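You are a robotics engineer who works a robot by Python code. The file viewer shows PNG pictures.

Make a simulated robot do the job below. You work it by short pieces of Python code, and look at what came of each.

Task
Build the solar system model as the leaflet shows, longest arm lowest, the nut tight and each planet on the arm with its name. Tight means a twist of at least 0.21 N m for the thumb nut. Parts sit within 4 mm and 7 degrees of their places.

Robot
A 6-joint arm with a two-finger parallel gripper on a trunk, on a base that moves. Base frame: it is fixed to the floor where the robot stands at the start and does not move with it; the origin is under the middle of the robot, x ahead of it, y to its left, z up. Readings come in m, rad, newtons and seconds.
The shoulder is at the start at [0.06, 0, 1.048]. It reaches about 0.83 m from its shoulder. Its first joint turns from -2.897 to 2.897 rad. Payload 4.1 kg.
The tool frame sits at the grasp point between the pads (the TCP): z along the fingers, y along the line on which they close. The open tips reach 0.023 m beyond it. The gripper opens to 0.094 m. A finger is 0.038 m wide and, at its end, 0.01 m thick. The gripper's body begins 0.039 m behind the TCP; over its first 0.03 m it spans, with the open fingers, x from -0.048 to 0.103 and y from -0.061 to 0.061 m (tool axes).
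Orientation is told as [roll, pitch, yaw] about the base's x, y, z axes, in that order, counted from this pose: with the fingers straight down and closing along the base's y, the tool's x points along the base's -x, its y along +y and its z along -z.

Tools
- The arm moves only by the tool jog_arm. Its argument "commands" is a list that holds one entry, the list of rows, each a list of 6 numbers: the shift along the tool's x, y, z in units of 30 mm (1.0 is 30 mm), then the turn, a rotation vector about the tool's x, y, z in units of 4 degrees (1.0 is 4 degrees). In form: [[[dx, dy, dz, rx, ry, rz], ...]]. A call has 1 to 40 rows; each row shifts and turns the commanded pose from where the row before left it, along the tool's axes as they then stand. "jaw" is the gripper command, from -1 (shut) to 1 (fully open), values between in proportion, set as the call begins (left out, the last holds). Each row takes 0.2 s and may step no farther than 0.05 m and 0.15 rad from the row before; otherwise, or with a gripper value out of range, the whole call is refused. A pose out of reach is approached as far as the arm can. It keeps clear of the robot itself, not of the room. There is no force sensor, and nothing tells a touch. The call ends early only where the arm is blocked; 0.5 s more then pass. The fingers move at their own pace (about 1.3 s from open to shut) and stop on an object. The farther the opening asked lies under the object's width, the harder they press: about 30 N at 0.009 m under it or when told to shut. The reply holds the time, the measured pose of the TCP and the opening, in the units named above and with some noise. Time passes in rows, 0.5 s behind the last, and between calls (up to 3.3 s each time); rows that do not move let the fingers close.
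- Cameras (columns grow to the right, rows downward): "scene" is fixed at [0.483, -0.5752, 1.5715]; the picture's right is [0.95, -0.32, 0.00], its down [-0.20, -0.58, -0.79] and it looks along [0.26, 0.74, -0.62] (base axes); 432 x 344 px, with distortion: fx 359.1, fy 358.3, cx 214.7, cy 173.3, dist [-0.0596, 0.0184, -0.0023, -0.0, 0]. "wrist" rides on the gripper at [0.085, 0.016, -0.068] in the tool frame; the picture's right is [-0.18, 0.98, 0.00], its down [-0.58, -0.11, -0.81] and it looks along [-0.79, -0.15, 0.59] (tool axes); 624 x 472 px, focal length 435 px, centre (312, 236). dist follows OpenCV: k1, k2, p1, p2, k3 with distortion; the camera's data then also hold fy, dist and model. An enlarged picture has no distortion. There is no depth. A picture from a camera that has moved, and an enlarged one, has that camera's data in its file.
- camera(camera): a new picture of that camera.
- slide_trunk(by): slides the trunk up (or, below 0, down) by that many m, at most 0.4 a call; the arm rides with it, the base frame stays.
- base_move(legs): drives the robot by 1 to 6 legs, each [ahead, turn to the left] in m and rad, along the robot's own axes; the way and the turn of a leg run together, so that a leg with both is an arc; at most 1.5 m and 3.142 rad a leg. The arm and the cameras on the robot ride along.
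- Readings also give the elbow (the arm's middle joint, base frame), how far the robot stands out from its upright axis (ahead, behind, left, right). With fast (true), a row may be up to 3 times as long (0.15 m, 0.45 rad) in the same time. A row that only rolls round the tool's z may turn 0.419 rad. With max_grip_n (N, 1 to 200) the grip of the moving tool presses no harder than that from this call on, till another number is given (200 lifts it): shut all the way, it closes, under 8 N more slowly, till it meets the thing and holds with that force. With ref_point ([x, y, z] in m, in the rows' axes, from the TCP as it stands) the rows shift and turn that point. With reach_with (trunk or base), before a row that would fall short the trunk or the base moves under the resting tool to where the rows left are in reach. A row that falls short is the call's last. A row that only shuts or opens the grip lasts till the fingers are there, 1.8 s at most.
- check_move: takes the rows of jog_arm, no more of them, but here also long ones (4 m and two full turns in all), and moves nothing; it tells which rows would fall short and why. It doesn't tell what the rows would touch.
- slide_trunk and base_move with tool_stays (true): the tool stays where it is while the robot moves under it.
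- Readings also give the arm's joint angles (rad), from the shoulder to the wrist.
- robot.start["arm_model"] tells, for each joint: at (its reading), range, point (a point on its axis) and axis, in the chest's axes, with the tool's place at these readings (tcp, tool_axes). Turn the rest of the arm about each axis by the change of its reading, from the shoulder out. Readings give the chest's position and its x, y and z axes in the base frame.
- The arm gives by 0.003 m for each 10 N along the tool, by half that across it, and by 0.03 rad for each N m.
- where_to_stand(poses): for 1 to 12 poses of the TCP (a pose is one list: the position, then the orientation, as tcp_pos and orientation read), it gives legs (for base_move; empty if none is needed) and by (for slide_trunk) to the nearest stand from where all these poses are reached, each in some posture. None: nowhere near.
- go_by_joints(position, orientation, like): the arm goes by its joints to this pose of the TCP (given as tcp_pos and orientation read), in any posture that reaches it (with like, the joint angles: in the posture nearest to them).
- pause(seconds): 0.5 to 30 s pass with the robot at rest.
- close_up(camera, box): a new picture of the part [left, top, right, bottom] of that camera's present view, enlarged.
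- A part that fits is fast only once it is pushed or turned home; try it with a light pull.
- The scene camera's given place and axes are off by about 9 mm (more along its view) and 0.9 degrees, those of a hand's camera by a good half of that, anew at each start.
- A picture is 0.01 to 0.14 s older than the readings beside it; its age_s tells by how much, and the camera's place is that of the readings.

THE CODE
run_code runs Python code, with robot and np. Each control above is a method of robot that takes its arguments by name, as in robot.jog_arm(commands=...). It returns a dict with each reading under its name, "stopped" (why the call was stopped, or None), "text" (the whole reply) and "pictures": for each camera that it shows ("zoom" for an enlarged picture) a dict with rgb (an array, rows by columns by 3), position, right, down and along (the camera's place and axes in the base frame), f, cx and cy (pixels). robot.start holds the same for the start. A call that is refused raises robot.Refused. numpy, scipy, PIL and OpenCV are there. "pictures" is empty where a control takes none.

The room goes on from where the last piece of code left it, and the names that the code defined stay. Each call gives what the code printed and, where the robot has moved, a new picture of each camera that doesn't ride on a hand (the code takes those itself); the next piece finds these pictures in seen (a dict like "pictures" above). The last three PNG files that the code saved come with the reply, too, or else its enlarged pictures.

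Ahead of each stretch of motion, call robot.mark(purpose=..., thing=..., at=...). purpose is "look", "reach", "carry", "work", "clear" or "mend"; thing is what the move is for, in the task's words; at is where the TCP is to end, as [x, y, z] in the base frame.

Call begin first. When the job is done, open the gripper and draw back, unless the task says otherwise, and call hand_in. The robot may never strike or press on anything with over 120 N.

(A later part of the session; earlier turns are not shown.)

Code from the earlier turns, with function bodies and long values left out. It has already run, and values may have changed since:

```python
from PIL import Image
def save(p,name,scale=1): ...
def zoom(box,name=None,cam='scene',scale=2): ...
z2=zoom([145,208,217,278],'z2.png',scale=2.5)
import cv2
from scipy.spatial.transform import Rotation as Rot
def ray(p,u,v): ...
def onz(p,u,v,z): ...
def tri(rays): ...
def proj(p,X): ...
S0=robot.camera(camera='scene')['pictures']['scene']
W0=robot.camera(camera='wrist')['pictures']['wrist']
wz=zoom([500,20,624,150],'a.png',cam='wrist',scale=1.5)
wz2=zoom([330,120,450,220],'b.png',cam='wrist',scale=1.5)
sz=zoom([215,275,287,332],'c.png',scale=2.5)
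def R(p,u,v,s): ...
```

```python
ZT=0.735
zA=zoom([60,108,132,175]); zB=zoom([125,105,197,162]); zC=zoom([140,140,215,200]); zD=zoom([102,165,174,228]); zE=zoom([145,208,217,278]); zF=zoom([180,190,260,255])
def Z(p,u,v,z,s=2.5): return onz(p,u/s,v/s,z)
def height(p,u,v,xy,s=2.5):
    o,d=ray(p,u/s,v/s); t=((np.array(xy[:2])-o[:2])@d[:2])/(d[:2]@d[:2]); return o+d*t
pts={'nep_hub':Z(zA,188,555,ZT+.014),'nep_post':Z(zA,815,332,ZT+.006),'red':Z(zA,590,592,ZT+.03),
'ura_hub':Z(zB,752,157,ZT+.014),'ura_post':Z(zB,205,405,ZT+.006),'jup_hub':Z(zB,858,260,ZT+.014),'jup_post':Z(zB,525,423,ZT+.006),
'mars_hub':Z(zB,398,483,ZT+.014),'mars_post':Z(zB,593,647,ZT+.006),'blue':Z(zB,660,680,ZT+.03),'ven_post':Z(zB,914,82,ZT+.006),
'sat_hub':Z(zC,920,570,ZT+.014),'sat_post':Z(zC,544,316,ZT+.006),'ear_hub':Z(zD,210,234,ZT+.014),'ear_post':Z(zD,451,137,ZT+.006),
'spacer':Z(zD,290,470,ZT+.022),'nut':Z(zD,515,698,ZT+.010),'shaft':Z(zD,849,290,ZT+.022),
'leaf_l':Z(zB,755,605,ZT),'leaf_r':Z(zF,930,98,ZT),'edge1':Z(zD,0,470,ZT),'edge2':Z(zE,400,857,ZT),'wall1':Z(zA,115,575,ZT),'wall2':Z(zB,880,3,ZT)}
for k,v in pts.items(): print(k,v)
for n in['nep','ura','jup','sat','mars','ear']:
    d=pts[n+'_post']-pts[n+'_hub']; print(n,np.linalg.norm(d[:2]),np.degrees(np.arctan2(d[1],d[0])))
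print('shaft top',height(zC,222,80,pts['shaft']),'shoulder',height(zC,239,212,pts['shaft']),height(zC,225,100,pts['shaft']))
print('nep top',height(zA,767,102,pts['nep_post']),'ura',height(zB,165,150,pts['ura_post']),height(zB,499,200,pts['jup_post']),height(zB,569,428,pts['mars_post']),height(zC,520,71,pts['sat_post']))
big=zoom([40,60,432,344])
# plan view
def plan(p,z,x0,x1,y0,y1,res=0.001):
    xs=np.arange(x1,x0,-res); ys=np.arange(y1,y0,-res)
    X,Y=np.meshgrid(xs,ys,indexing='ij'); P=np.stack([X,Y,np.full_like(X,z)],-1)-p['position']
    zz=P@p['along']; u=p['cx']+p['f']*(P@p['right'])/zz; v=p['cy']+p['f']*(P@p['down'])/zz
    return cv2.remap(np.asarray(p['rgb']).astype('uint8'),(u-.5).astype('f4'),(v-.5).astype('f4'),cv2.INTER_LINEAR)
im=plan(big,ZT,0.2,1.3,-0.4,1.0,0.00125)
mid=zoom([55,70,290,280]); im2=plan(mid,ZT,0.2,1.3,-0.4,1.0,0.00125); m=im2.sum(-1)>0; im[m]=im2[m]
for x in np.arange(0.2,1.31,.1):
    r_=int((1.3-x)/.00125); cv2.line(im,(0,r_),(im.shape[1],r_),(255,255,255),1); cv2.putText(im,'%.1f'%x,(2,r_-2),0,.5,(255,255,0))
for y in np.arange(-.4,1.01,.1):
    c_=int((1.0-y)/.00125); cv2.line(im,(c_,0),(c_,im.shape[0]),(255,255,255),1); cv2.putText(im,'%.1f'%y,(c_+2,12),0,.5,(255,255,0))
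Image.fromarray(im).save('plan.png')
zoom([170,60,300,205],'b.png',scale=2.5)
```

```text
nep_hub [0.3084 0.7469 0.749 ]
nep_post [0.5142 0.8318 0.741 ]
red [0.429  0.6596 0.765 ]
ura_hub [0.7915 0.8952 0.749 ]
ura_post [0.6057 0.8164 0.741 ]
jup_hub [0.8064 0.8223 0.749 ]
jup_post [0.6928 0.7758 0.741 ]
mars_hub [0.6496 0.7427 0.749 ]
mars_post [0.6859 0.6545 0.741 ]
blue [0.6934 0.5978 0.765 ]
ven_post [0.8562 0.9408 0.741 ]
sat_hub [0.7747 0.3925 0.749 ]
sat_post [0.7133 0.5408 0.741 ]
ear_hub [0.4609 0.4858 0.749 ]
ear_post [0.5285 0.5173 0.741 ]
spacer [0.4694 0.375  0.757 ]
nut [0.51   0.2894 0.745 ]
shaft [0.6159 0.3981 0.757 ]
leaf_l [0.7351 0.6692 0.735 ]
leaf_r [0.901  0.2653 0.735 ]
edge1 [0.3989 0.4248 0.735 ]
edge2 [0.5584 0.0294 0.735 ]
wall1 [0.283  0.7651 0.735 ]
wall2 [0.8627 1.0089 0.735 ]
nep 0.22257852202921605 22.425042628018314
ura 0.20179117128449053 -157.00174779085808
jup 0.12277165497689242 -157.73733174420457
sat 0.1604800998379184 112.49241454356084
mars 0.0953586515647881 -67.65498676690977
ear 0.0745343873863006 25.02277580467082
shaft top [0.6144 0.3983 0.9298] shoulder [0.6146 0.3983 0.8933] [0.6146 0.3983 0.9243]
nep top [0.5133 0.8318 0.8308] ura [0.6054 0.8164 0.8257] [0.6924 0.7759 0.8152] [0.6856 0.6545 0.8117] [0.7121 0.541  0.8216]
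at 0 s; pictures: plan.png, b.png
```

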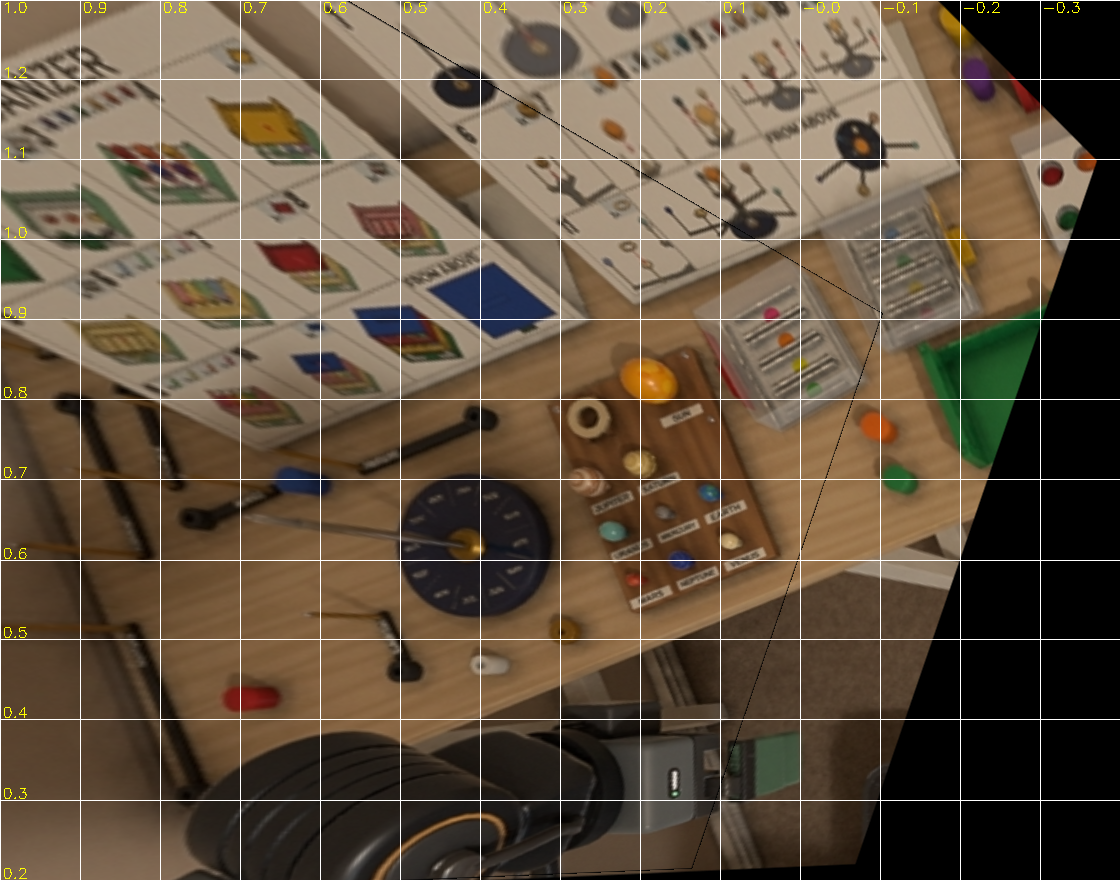

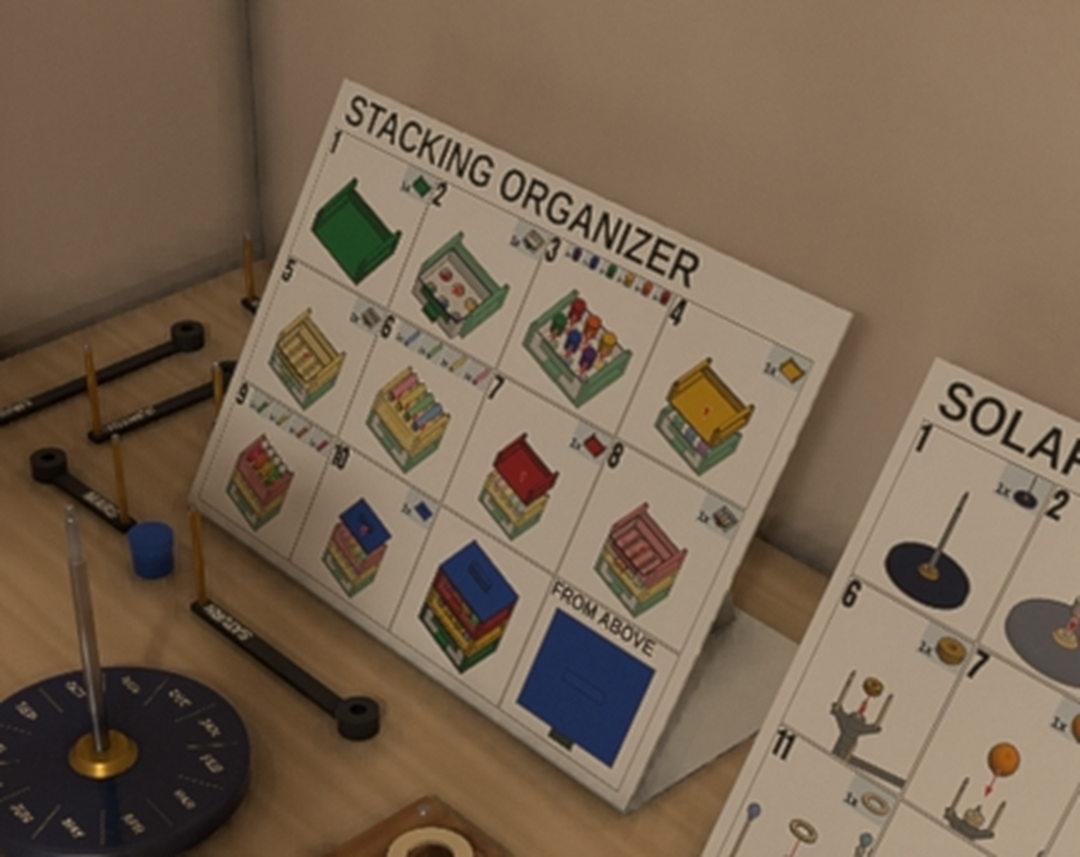

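```python
zG=zoom([0,200,180,344],'a.png',scale=2.5)
zH=zoom([45,235,135,320],'b.png',scale=2.5)
zI=zoom([0,0,260,207],'c.png',scale=2.5)
TH=np.radians(22.4); U=np.array([np.cos(TH),np.sin(TH),0]); V=np.array([-np.sin(TH),np.cos(TH),0]); K=np.array([0,0,1.])
def uv(X): X=np.array(X); return np.array([X@U,X@V,X[2]])
def xy(u,v,z): return u*U+v*V+z*K
for k,v in pts.items(): print(k,uv(v))
```

```text
nep_hub [0.5698 0.573  0.749 ]
nep_post [0.7924 0.5731 0.741 ]
red [0.648  0.4464 0.765 ]
ura_hub [1.0729 0.5261 0.749 ]
ura_post [0.8711 0.5239 0.741 ]
jup_hub [1.059 0.453 0.749]
jup_post [0.9362 0.4533 0.741 ]
mars_hub [0.8836 0.4391 0.749 ]
mars_post [0.8835 0.3437 0.741 ]
blue [0.8689 0.2884 0.765 ]
ven_post [1.1501 0.5436 0.741 ]
sat_hub [0.8658 0.0676 0.749 ]
sat_post [0.8656 0.2281 0.741 ]
ear_hub [0.6113 0.2735 0.749 ]
ear_post [0.6857 0.2769 0.741 ]
spacer [0.5769 0.1678 0.757 ]
nut [0.5818 0.0733 0.745 ]
shaft [0.7211 0.1334 0.757 ]
leaf_l [0.9346 0.3386 0.735 ]
leaf_r [ 0.9341 -0.0981  0.735 ]
edge1 [0.5307 0.2407 0.735 ]
edge2 [ 0.5275 -0.1856  0.735 ]
wall1 [0.5532 0.5995 0.735 ]
wall2 [1.1821 0.604  0.735 ]
at 0 s; pictures: a.png, b.png, c.png
```

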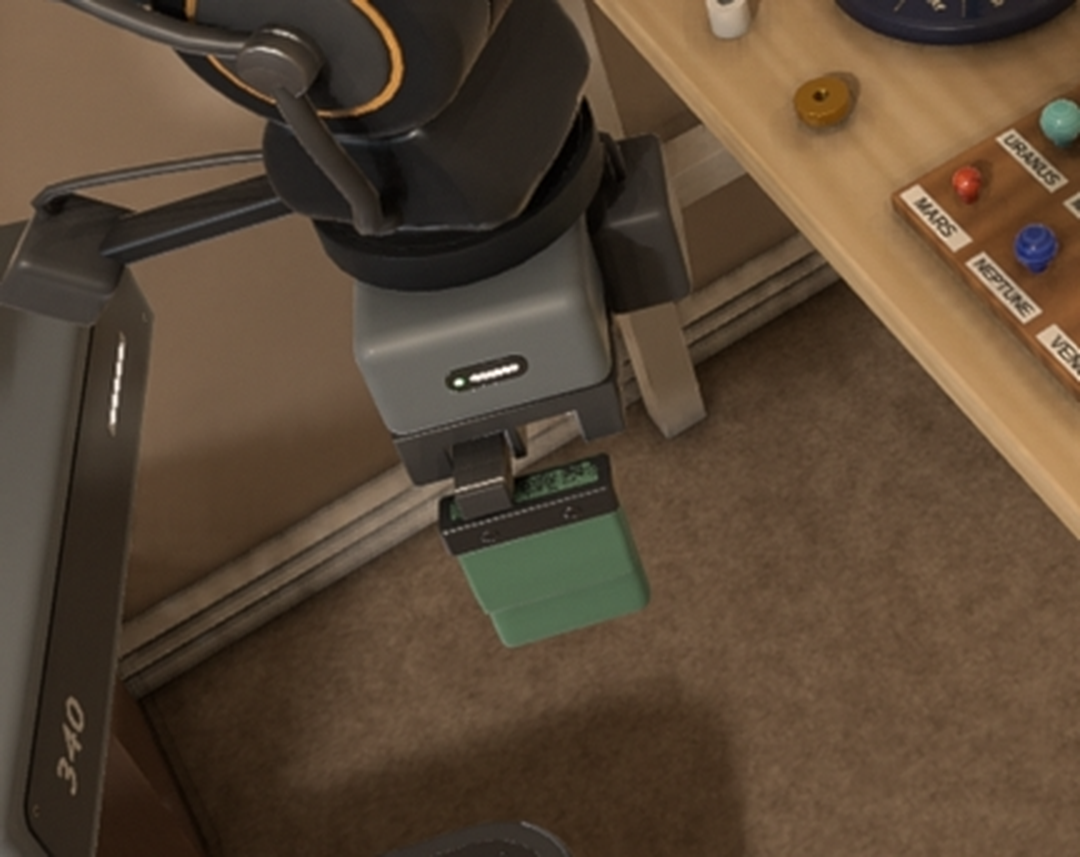

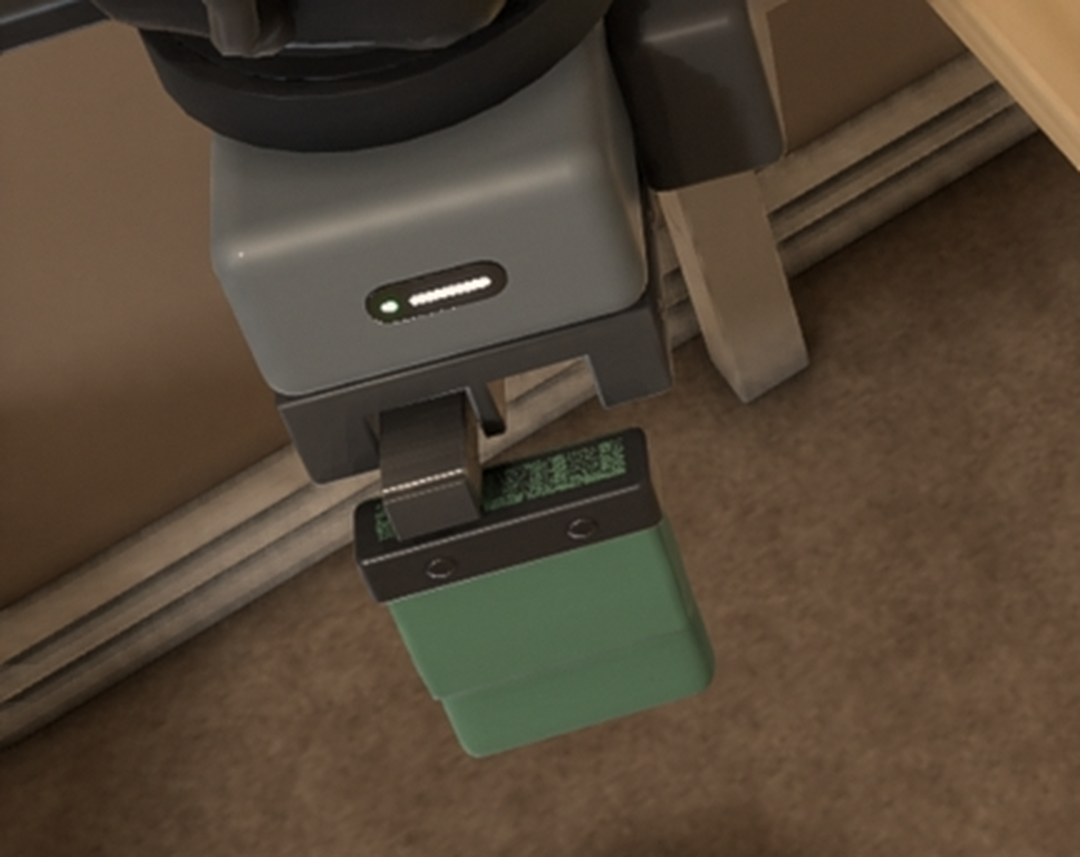

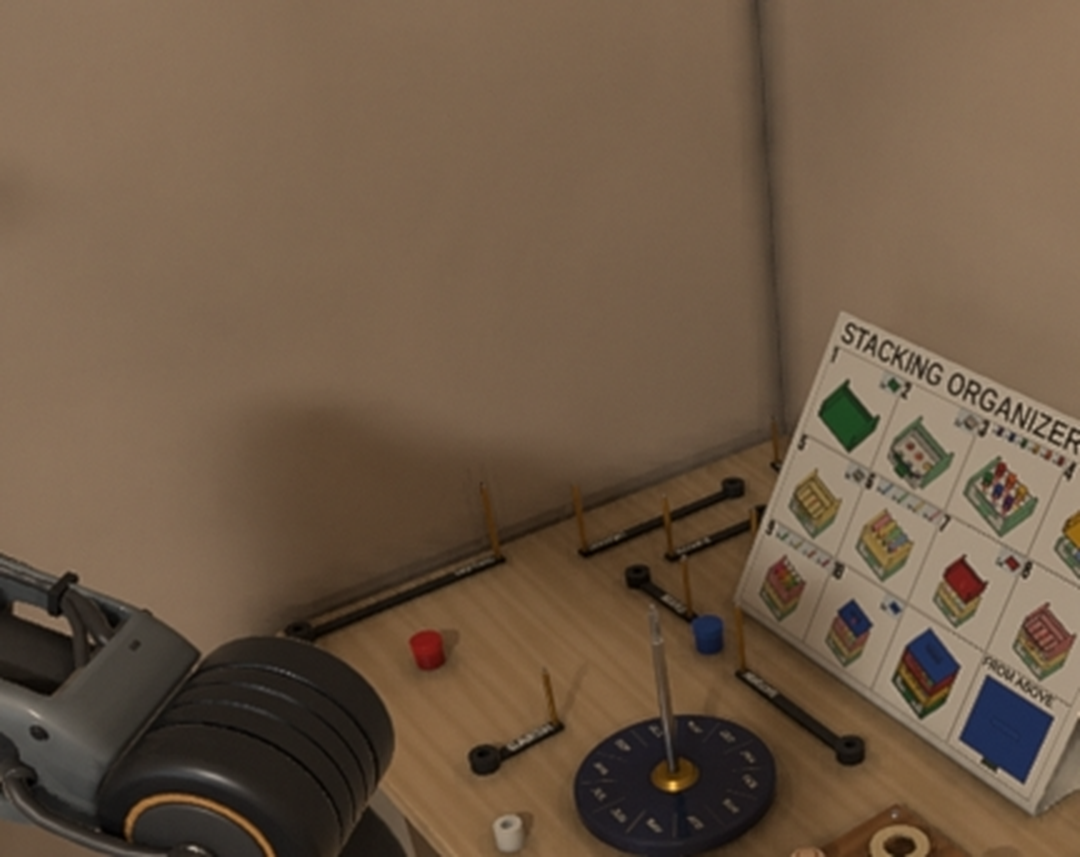

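```python
for a in [(135,697),(440,497),(835,280),(668,437),(706,418)]: print(a,uv(Z(zG,*a,0)))
# top of skirting assuming wall plane
def onplane(p,u,v,n,c,s=2.5):
    o,d=ray(p,u/s,v/s); return o+d*(c-o@n)/(d@n)
for vv in (0.61,0.63,0.65): print(vv,uv(onplane(zG,125,640,V,vv)),uv(onplane(zI,757,0,V,vv)),uv(onplane(zI,782,420,V,vv)))
zb=zoom([170,60,300,205])
print('leaflet TL',uv(onplane(zb,345,80,V,0.3386)),'TR',uv(onplane(zb,853,314,V,-0.098)),'BL',uv(Z(zb,188,500,ZT)),'BR',uv(Z(zb,626,810,ZT)), 'foot',uv(Z(zb,740,750,ZT)))
print('wrist legs',uv(onz(W0,137,55,0)),uv(onz(W0,150,66,0)))
zL=zoom([255,115,432,295],'a.png',scale=2.5)
zT=zoom([325,225,397,282],'b.png',scale=2.5)
```

```text
(135, 697) [0.1173 0.5582 0.    ]
(440, 497) [0.3826 0.5748 0.    ]
(835, 280) [0.7766 0.5549 0.    ]
(668, 437) [0.5649 0.4983 0.    ]
(706, 418) [0.6012 0.4939 0.    ]
0.61 [0.1282 0.61   0.0071] [1.2071 0.61   1.2307] [1.2115 0.61   0.7518]
0.63 [ 0.1267  0.63   -0.0165] [1.2219 0.63   1.2256] [1.2263 0.63   0.7395]
0.65 [ 0.1252  0.65   -0.0401] [1.2367 0.65   1.2204] [1.2412 0.65   0.7271]
leaflet TL [1.0884 0.3386 1.0096] TR [ 1.0886 -0.098   1.0108] BL [0.9383 0.3436 0.735 ] BR [ 0.9353 -0.0967  0.735 ] foot [ 1.0274 -0.1044  0.735 ]
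wrist legs [ 0.5447 -1.0446  0.    ] [ 0.5882 -1.041   0.    ]
at 0 s; pictures: a.png, b.png
```

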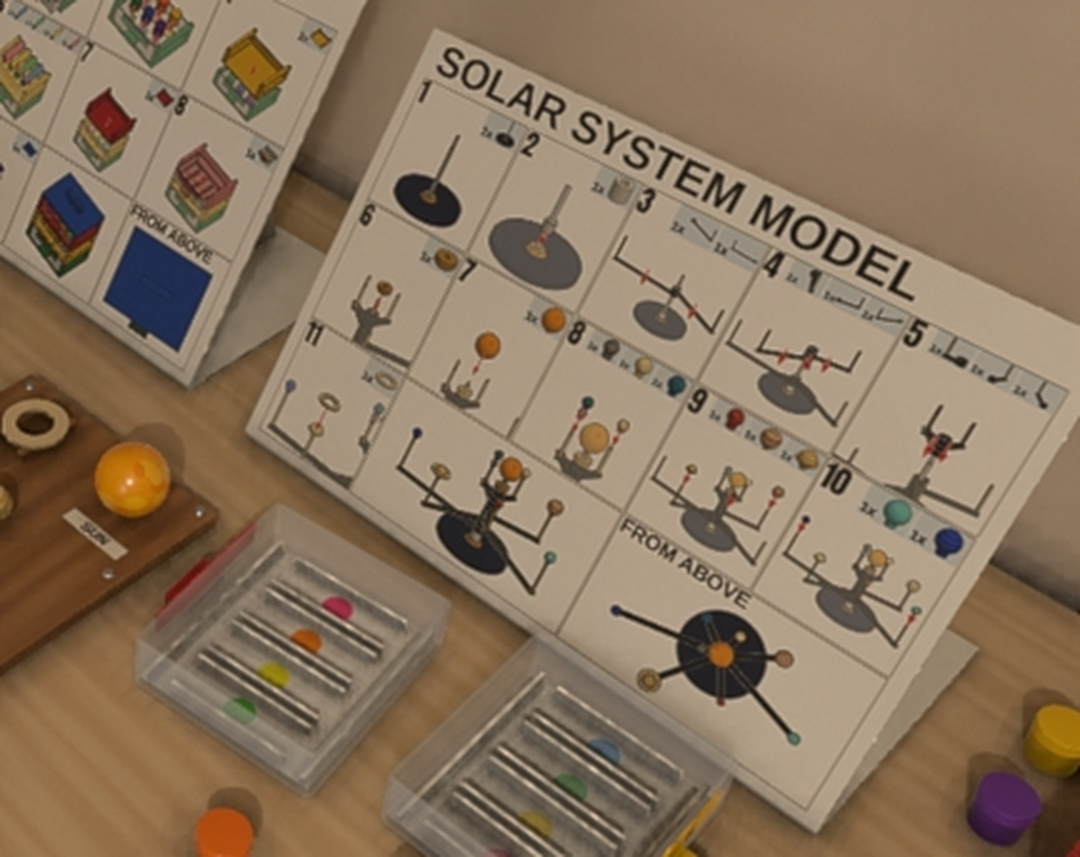

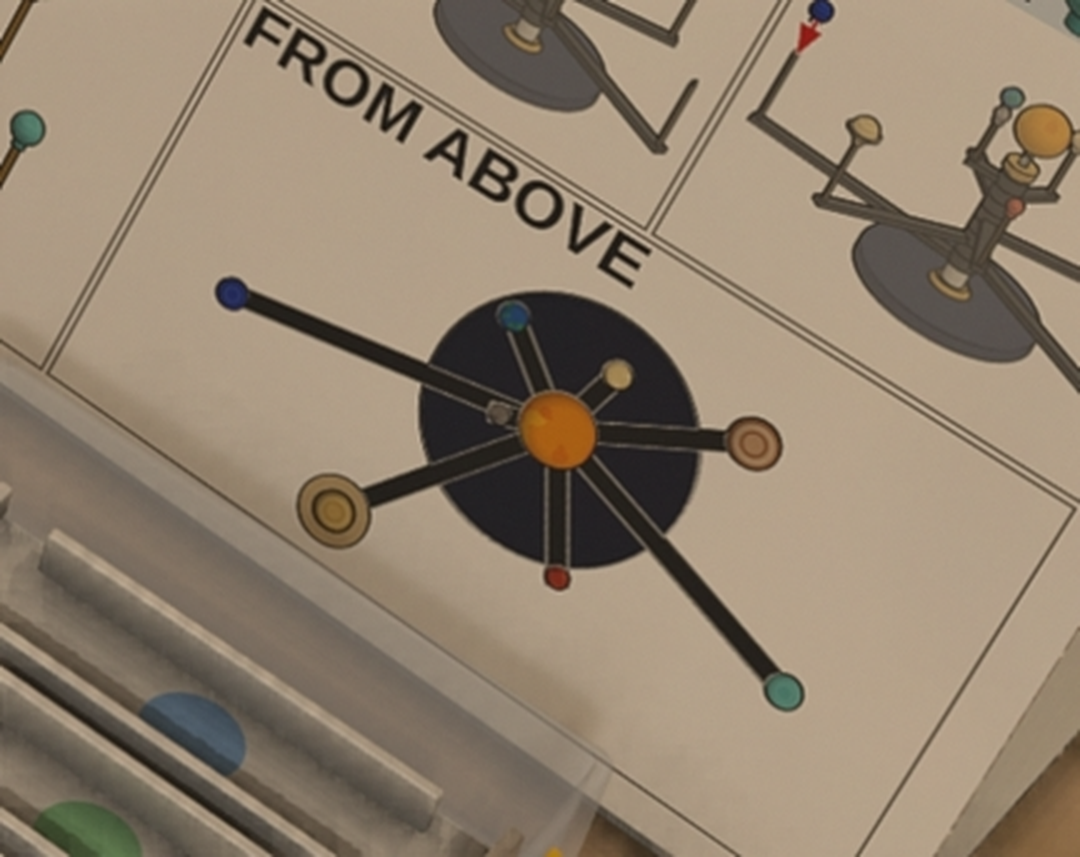

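```python
BL=Z(zL,247,433,ZT);BR=Z(zL,815,830,ZT); ex=(BR-BL)/np.linalg.norm(BR-BL); print(uv(BL),uv(BR),np.degrees(np.arctan2(ex[1],ex[0])))
TL=onplane(zL,435,30,ex,BL@ex); ey=(TL-BL)/np.linalg.norm(TL-BL); print(uv(TL),np.linalg.norm(TL-BL))
nn=np.cross(ex,ey)
def L(p,u,v): P=onplane(p,u,v,nn,BL@nn)-BL; return np.array([P@ex,P@ey])
c=L(zT,559,430)
tv={'nep':(232,293),'ura':(784,692),'sat':(334,510),'jup':(753,443),'mars':(557,577),'ear':(513,316),'ven':(618,374),'mer':(498,413)}
sc=0.2226/np.linalg.norm(L(zT,*tv['nep'])-c)
for k,a in tv.items():
    d=L(zT,*a)-c; print(k,round(np.linalg.norm(d)*sc,4),round(np.degrees(np.arctan2(d[1],d[0])),1))
for a in [(419,410),(700,440),(550,291),(578,568)]: print(np.linalg.norm(L(zT,*a)-c)*sc)
print(L(zT,654,232),L(zT,1075,510),L(zT,48,372),L(zT,860,855))
# rectified full leaflet from tiles
res=0.0003; xs=np.arange(0,0.445,res); ys=np.arange(0.32,0,-res); X,Y=np.meshgrid(xs,ys)
P3=BL+X[...,None]*ex+Y[...,None]*ey; out=np.zeros(X.shape+(3,),'uint8')
for l in range(255,420,50):
  for t in range(115,290,42):
    l_=min(l,360); p=zoom([l_,t,l_+72,min(t+57,344)]); P=P3-p['position']; zz=P@p['along']
    u=p['cx']+p['f']*(P@p['right'])/zz-.5; v=p['cy']+p['f']*(P@p['down'])/zz-.5
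    m=(u>2)&(u<429)&(v>2)&(v<340); im=cv2.remap(np.asarray(p['rgb']).astype('uint8'),u.astype('f4'),v.astype('f4'),cv2.INTER_CUBIC); out[m]=im[m]
Image.fromarray(out).save('a.png')
```

```text
[ 0.9296 -0.1606  0.735 ] [ 0.9309 -0.5988  0.735 ] -67.42938739493242
[ 1.0825 -0.1601  1.0108] 0.31538763812486204
nep 0.2226 -168.1
ura 0.1991 -18.5
sat 0.1626 -125.2
jup 0.1192 32.1
mars 0.0946 -62.8
ear 0.0754 140.6
ven 0.055 76.0
mer 0.039 -160.2
0.08939956084902358
0.0871813585459728
0.08885682212930837
0.08755110074827196
[0.3457 0.1003] [0.4292 0.0979] [0.2607 0.0073] [0.4293 0.0202]
at 0 s; pictures: a.png
```

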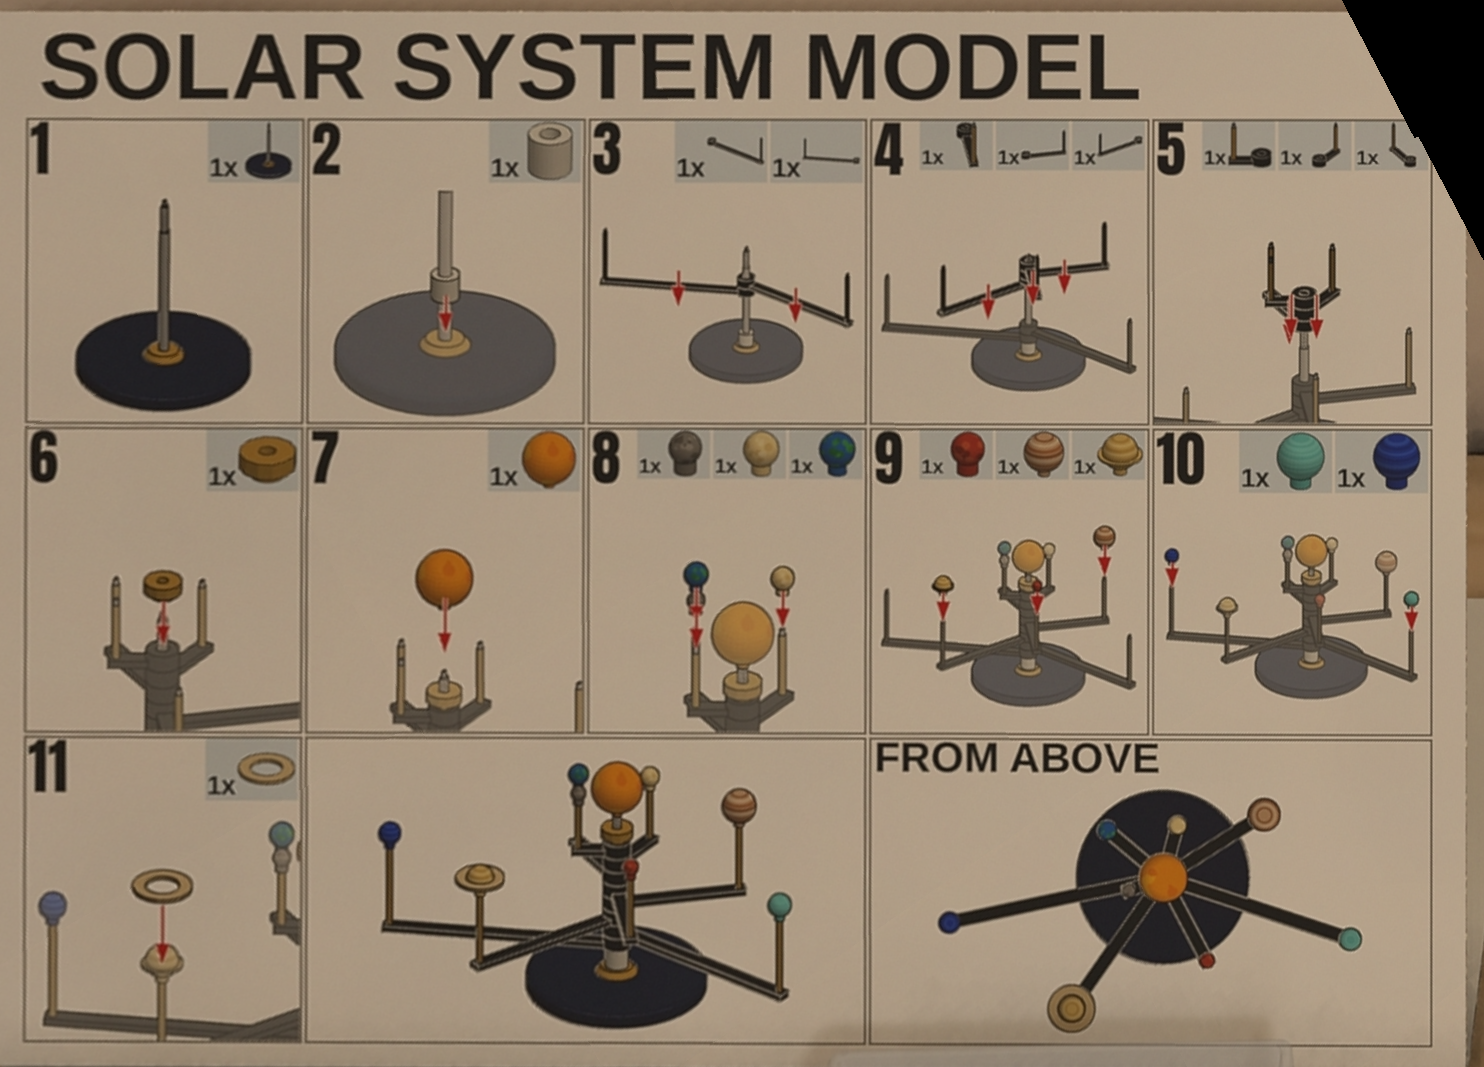

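```python
zJ=zoom([0,120,140,344],'a.png',scale=2.5)
zK=zoom([160,270,250,344],'b.png',scale=2.5)
wK=zoom([400,0,560,120],'c.png',cam='wrist',scale=1.5)
print(robot.where_to_stand(poses=[list(xy(1.15,0.49,0.77))+[0,0,0.39], list(xy(0.58,0.17,0.76))+[0,0,0.39]])['text'])
print(robot.where_to_stand(poses=[list(xy(1.01,0.525,0.76))+[0,0,0.39], list(xy(0.58,0.17,0.76))+[0,0,0.39]])['text'])
```

```text
legs: None
by: None
legs: None
by: None
at 0 s; pictures: scene, a.png, b.png, c.png
```

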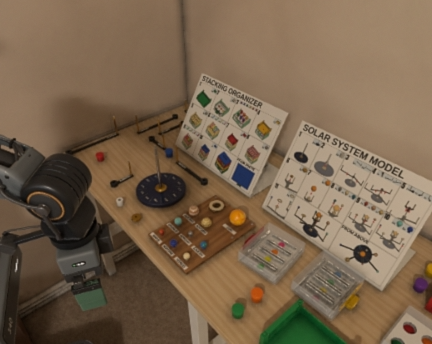

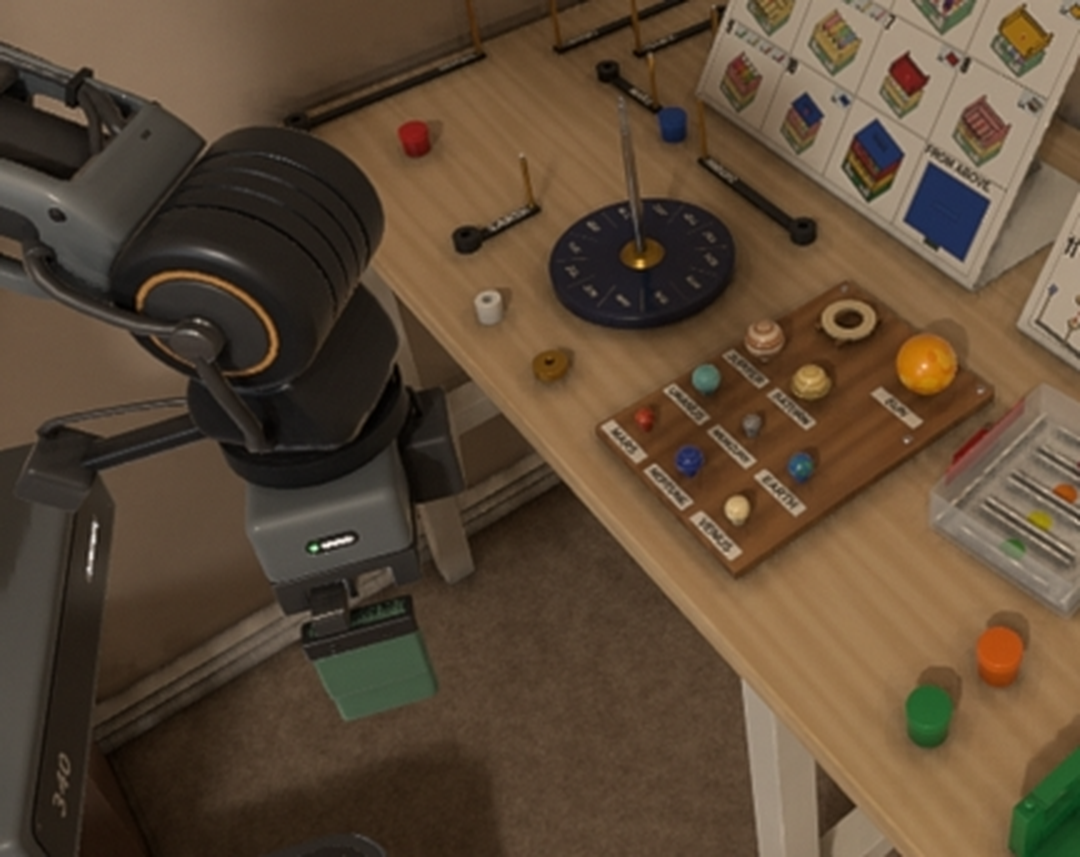

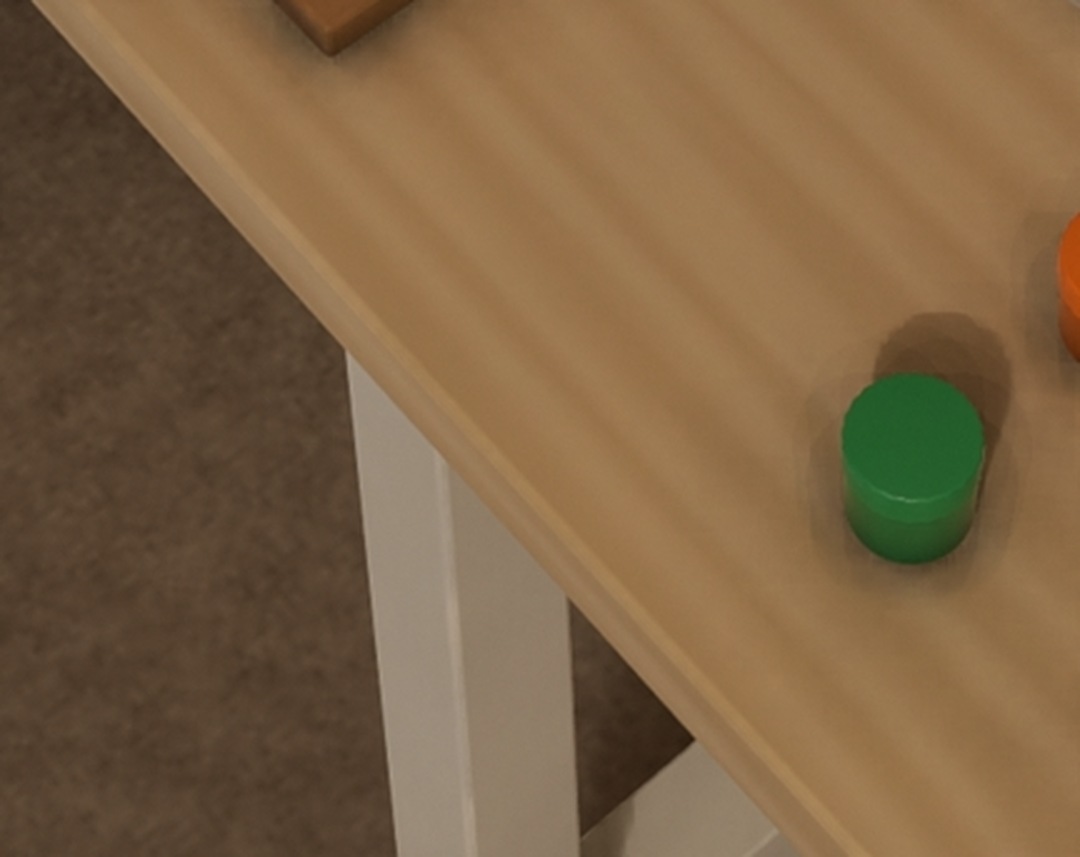

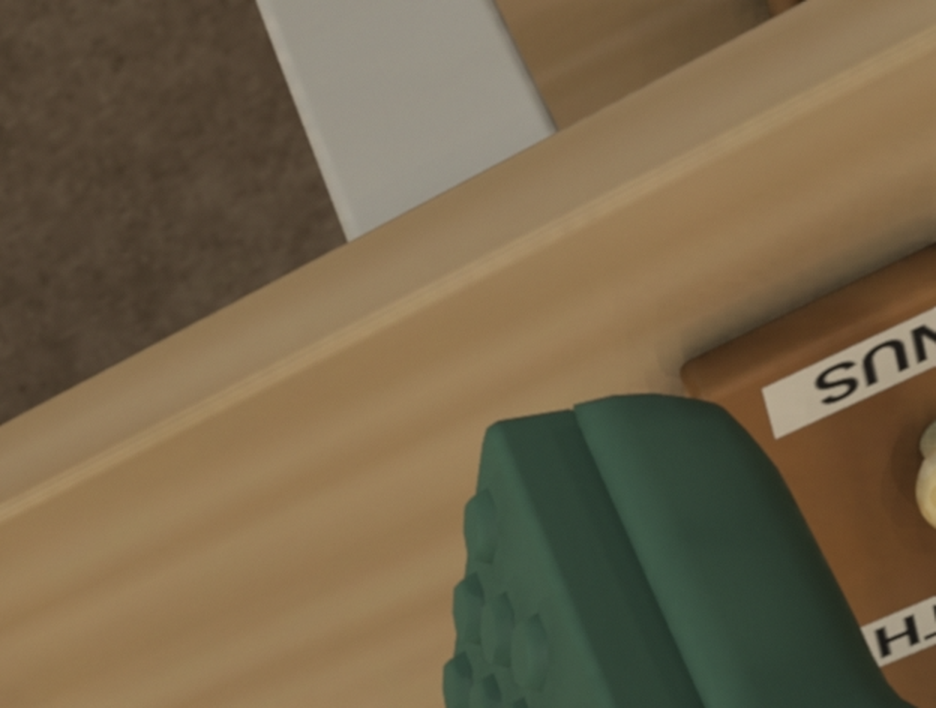

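```python
AM=robot.start['arm_model']
R0=np.array([[-1,0,0],[0,1,0],[0,0,-1.]])  # columns tool axes
def o2R(o): return Rot.from_euler('xyz',o).as_matrix()@R0
def R2o(Rm): return Rot.from_matrix(Rm@R0.T).as_euler('xyz')
def RT(head,pitch=0,roll=0):
    "head: heading (deg, table frame) of tool -x; pitch>0: fingers point forward along head (camera side goes down)"
    return Rot.from_euler('z',TH+np.radians(head)).as_matrix()@Rot.from_euler('y',-np.radians(pitch)).as_matrix()@Rot.from_euler('x',np.radians(roll)).as_matrix()@R0
def legs2pose(legs,st=(0,0,0)):
    x,y,h=st
    for a,t in legs:
        if abs(t)<1e-6: x+=a*np.cos(h);y+=a*np.sin(h)
        else: r=a/t; x+=r*(np.sin(h+t)-np.sin(h)); y+=r*(np.cos(h)-np.cos(h+t))
        h+=t
    return x,y,h
def wts(poses):
    r=robot.where_to_stand(poses=[[float(a) for a in list(p)+list(R2o(Rm))] for p,Rm in poses])
    if r['legs'] is None: return None
    x,y,h=legs2pose(r['legs']); return uv([x,y,0])[:2],round(np.degrees(h-TH),1),r['by'],r['legs']
for u_ in (0.8,0.9,0.95,1.0,1.05,1.1,1.15):
    for pit in (0,20,40):
        print(u_,pit,wts([(xy(u_,0.49,0.77),RT(0,pit))]))
```

```text
0.8 0 (array([0.3918, 0.1629]), np.float64(-22.4), 0.0, [[0.0, 0.785], [0.4243, 0.0], [0.0, -0.785]])
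0.8 20 (array([0.3224, 0.1915]), np.float64(-22.4), 0.0, [[0.0, 0.927], [0.375, 0.0], [0.0, -0.927]])
0.8 40 (array([0.3224, 0.1915]), np.float64(-22.4), 0.0, [[0.0, 0.927], [0.375, 0.0], [0.0, -0.927]])
0.9 0 (array([0.4205, 0.2319]), np.float64(-22.4), 0.0, [[0.0, 0.895], [0.4802, 0.0], [0.0, -0.895]])
0.9 20 (array([0.4205, 0.2319]), np.float64(-22.4), 0.0, [[0.0, 0.895], [0.4802, 0.0], [0.0, -0.895]])
0.9 40 (array([0.3918, 0.1629]), np.float64(-22.4), 0.0, [[0.0, 0.785], [0.4243, 0.0], [0.0, -0.785]])
0.95 0 (array([0.4897, 0.2036]), np.float64(-7.4), 0.1, [[0.0, 0.785], [0.5303, 0.0], [0.0, -0.524]])
0.95 20 (array([0.4205, 0.2319]), np.float64(-22.4), 0.0, [[0.0, 0.895], [0.4802, 0.0], [0.0, -0.895]])
0.95 40 (array([0.4205, 0.2319]), np.float64(-22.4), 0.0, [[0.0, 0.895], [0.4802, 0.0], [0.0, -0.895]])
1.0 0 (array([0.4897, 0.2036]), np.float64(-22.4), 0.1, [[0.0, 0.785], [0.5303, 0.0], [0.0, -0.785]])
1.0 20 (array([0.4205, 0.2319]), np.float64(-22.4), 0.0, [[0.0, 0.895], [0.4802, 0.0], [0.0, -0.895]])
1.0 40 (array([0.4205, 0.2319]), np.float64(-22.4), 0.0, [[0.0, 0.895], [0.4802, 0.0], [0.0, -0.895]])
1.05 0 (array([0.4897, 0.2036]), np.float64(-7.4), 0.1, [[0.0, 0.785], [0.5303, 0.0], [0.0, -0.524]])
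1.05 20 (array([0.4897, 0.2036]), np.float64(-22.4), 0.1, [[0.0, 0.785], [0.5303, 0.0], [0.0, -0.785]])
1.05 40 (array([0.4897, 0.2036]), np.float64(-7.4), -0.3, [[0.0, 0.785], [0.5303, 0.0], [0.0, -0.524]])
1.1 0 None
1.1 20 (array([0.4897, 0.2036]), np.float64(-22.4), 0.1, [[0.0, 0.785], [0.5303, 0.0], [0.0, -0.785]])
1.1 40 (array([0.4897, 0.2036]), np.float64(-7.4), -0.3, [[0.0, 0.785], [0.5303, 0.0], [0.0, -0.524]])
1.15 0 None
1.15 20 None
1.15 40 (array([0.4897, 0.2036]), np.float64(-7.4), -0.3, [[0.0, 0.785], [0.5303, 0.0], [0.0, -0.524]])
at 0 s; pictures: scene
```

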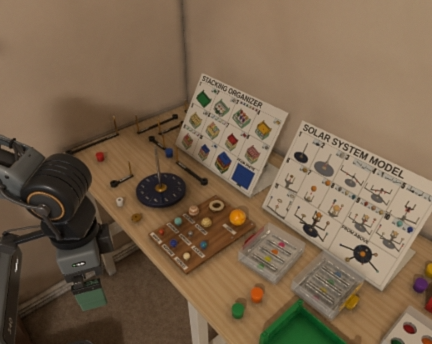

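```python
for i in range(4):
    r=robot.camera(camera='wrist'); p=r['pictures']['wrist']; print(p['position'],p['along'],p['right'],p['age_s'],[k for k in r])
r=robot.check_move(commands=[[[0,0,0,0,0,0]]]); print(r)
r=robot.where_to_stand(poses=[[0.4,-0.15,1.08,0,0,0]]); print({k:v for k,v in r.items() if k!='pictures'})
for i in range(4):
    r=robot.pause(seconds=0.5); p=robot.camera(camera='wrist')['pictures']['wrist']
    print(r['time'],r['tcp_pos'],r['orientation'],r['joint angles'],r['robot x, y, heading'],r['chest position'],r['opening'],p['position'],p['along'])
```

```text
[ 0.3104 -0.1388  1.151 ] [ 0.7924 -0.1486 -0.5917] [ 0.1841  0.9829 -0.0004] 0.043 ['stopped', 'text', 'taken', 'pictures']
[ 0.3104 -0.1388  1.151 ] [ 0.7924 -0.1486 -0.5917] [ 0.1841  0.9829 -0.0004] 0.043 ['stopped', 'text', 'taken', 'pictures']
[ 0.3104 -0.1388  1.151 ] [ 0.7924 -0.1486 -0.5917] [ 0.1841  0.9829 -0.0004] 0.043 ['stopped', 'text', 'taken', 'pictures']
[ 0.3104 -0.1388  1.151 ] [ 0.7924 -0.1486 -0.5917] [ 0.1841  0.9829 -0.0004] 0.043 ['stopped', 'text', 'taken', 'pictures']
{'stopped': None, 'text': 'every row is in reach', 'every row is in reach': '', 'pictures': {}}
{'stopped': None, 'text': 'legs: []\nby: 0.0', 'legs': [], 'by': 0.0}
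0.5 [0.3968, -0.1549, 1.0814] [0.0, -0.001, 0.0] [0.435, 0.038, 0.0, 1.937, 0.0, 1.168, -0.435] [-0.0012, 0.0004, -0.001] [-0.0, -0.0001, 1.0477] 0.0939 [ 0.3104 -0.1387  1.151 ] [ 0.7922 -0.1486 -0.5918]
1.0 [0.3968, -0.155, 1.0815] [0.0, -0.001, 0.0] [0.435, 0.038, 0.0, 1.937, 0.0, 1.168, -0.435] [-0.0012, 0.0004, -0.001] [-0.0, -0.0001, 1.0477] 0.0939 [ 0.3104 -0.1388  1.151 ] [ 0.7924 -0.1486 -0.5917]
1.5 [0.3968, -0.155, 1.0814] [0.0, -0.001, 0.0] [0.435, 0.038, 0.0, 1.937, 0.0, 1.168, -0.435] [-0.0012, 0.0004, -0.001] [-0.0, -0.0001, 1.0477] 0.0939 [ 0.3104 -0.1388  1.151 ] [ 0.7923 -0.1486 -0.5917]
2.0 [0.3968, -0.155, 1.0814] [0.0, -0.001, 0.0] [0.435, 0.038, 0.0, 1.937, 0.0, 1.168, -0.435] [-0.0012, 0.0004, -0.001] [-0.0, -0.0001, 1.0477] 0.0939 [ 0.3104 -0.1388  1.151 ] [ 0.7923 -0.1486 -0.5917]
at 2 s; pictures: scene
```

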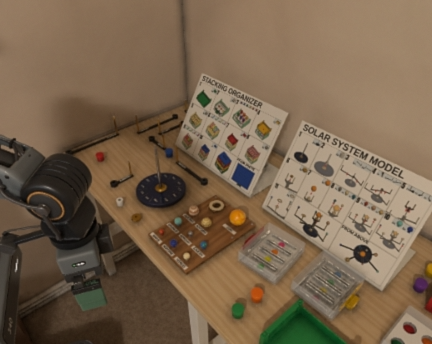

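```python
T0=np.array([0.3968,-0.155,1.0815]); Y=np.array([0,1.,0])
def TF(p,u,v,y): 
    X=onplane(p,u,v,Y,T0[1]+y); return R0.T@(X-T0)
print('tip corners',TF(zH,470,757,-0.057),TF(zH,714,688,-0.057))
for y in(-0.057,-0.061): print('holder',y,TF(zH,360,562,y),TF(zH,645,482,y),TF(zH,378,603,y),TF(zH,662,522,y))
for y in (-0.03,-0.04,-0.05): print('housing',y,TF(zH,315,484,y),TF(zH,672,392,y),TF(zH,277,396,y),TF(zH,648,300,y),TF(zH,222,268,y),TF(zH,625,155,y))
for y in (0,-0.01,-0.02): print('box',y,TF(zH,655,190,y),TF(zH,782,158,y),TF(zH,622,45,y),TF(zH,750,15,y))
for y in (0,-0.01,0.016): print('cam',y,TF(zG,0,305,y),TF(zG,95,323,y),TF(zG,130,210,y),TF(zG,45,200,y),TF(zG,112,260,y))
print('flange',TF(zG,315,228,0),TF(zG,600,140,0), 'above',TF(zG,263,160,0),TF(zG,587,60,0))
print('j6',TF(zJ,137,305,-0.05),TF(zJ,277,345,-0.05),TF(zJ,137,305,-0.06),TF(zJ,277,345,-0.06),TF(zJ,200,340,-0.07))
zM=zoom([0,205,72,262],'a.png',scale=2.5)
zN=zoom([0,125,115,235],'b.png',scale=2.5)
wF=zoom([0,0,624,472],'c.png',cam='wrist',scale=1.5)
```

```text
tip corners [ 0.0142 -0.057   0.0369] [-0.0248 -0.057   0.0373]
holder -0.057 [ 0.0178 -0.057  -0.02  ] [-0.0248 -0.057  -0.0205] [ 0.0178 -0.057  -0.009 ] [-0.0254 -0.057  -0.0096]
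holder -0.061 [ 0.0167 -0.061  -0.0251] [-0.0255 -0.061  -0.0257] [ 0.0166 -0.061  -0.0143] [-0.026  -0.061  -0.0149]
housing -0.03 [ 0.0271 -0.03   -0.0074] [-0.0287 -0.03   -0.0067] [ 0.0271 -0.03   -0.0306] [-0.0295 -0.03   -0.0306] [ 0.027  -0.03   -0.0623] [-0.0327 -0.03   -0.0651]
housing -0.04 [ 0.0242 -0.04   -0.0198] [-0.0302 -0.04   -0.019 ] [ 0.0242 -0.04   -0.0424] [-0.0309 -0.04   -0.0423] [ 0.0241 -0.04   -0.0733] [-0.0341 -0.04   -0.0759]
housing -0.05 [ 0.0213 -0.05   -0.0322] [-0.0316 -0.05   -0.0314] [ 0.0213 -0.05   -0.0542] [-0.0324 -0.05   -0.0541] [ 0.0212 -0.05   -0.0842] [-0.0354 -0.05   -0.0868]
box 0 [-0.0315  0.     -0.0222] [-0.0526  0.     -0.0222] [-0.0331 -0.     -0.058 ] [-0.0535 -0.     -0.0578]
box -0.01 [-0.0328 -0.01   -0.0333] [-0.0534 -0.01   -0.0333] [-0.0344 -0.01   -0.0683] [-0.0543 -0.01   -0.0681]
box -0.02 [-0.0341 -0.02   -0.0444] [-0.0542 -0.02   -0.0445] [-0.0357 -0.02   -0.0786] [-0.0551 -0.02   -0.0784]
cam 0 [ 0.1079  0.     -0.0814] [ 0.0906 -0.     -0.0673] [ 0.0709 -0.     -0.1033] [ 0.0871 -0.     -0.1127] [ 0.08   -0.     -0.0878]
cam -0.01 [ 0.1033 -0.01   -0.0911] [ 0.0864 -0.01   -0.0774] [ 0.0672 -0.01   -0.1125] [ 0.0829 -0.01   -0.1217] [ 0.076  -0.01   -0.0974]
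cam 0.016 [ 0.1153  0.016  -0.0658] [ 0.0973  0.016  -0.0512] [ 0.0769  0.016  -0.0885] [ 0.0937  0.016  -0.0984] [ 0.0863  0.016  -0.0725]
flange [ 0.0331 -0.     -0.0826] [-0.0406 -0.     -0.0905] above [ 0.038  -0.     -0.1099] [-0.043   0.     -0.1193]
j6 [ 0.0249 -0.05   -0.2014] [-0.0103 -0.05   -0.1725] [ 0.0219 -0.06   -0.2092] [-0.0124 -0.06   -0.1811] [ 0.0063 -0.07   -0.1984]
at 2 s; pictures: a.png, b.png, c.png
```

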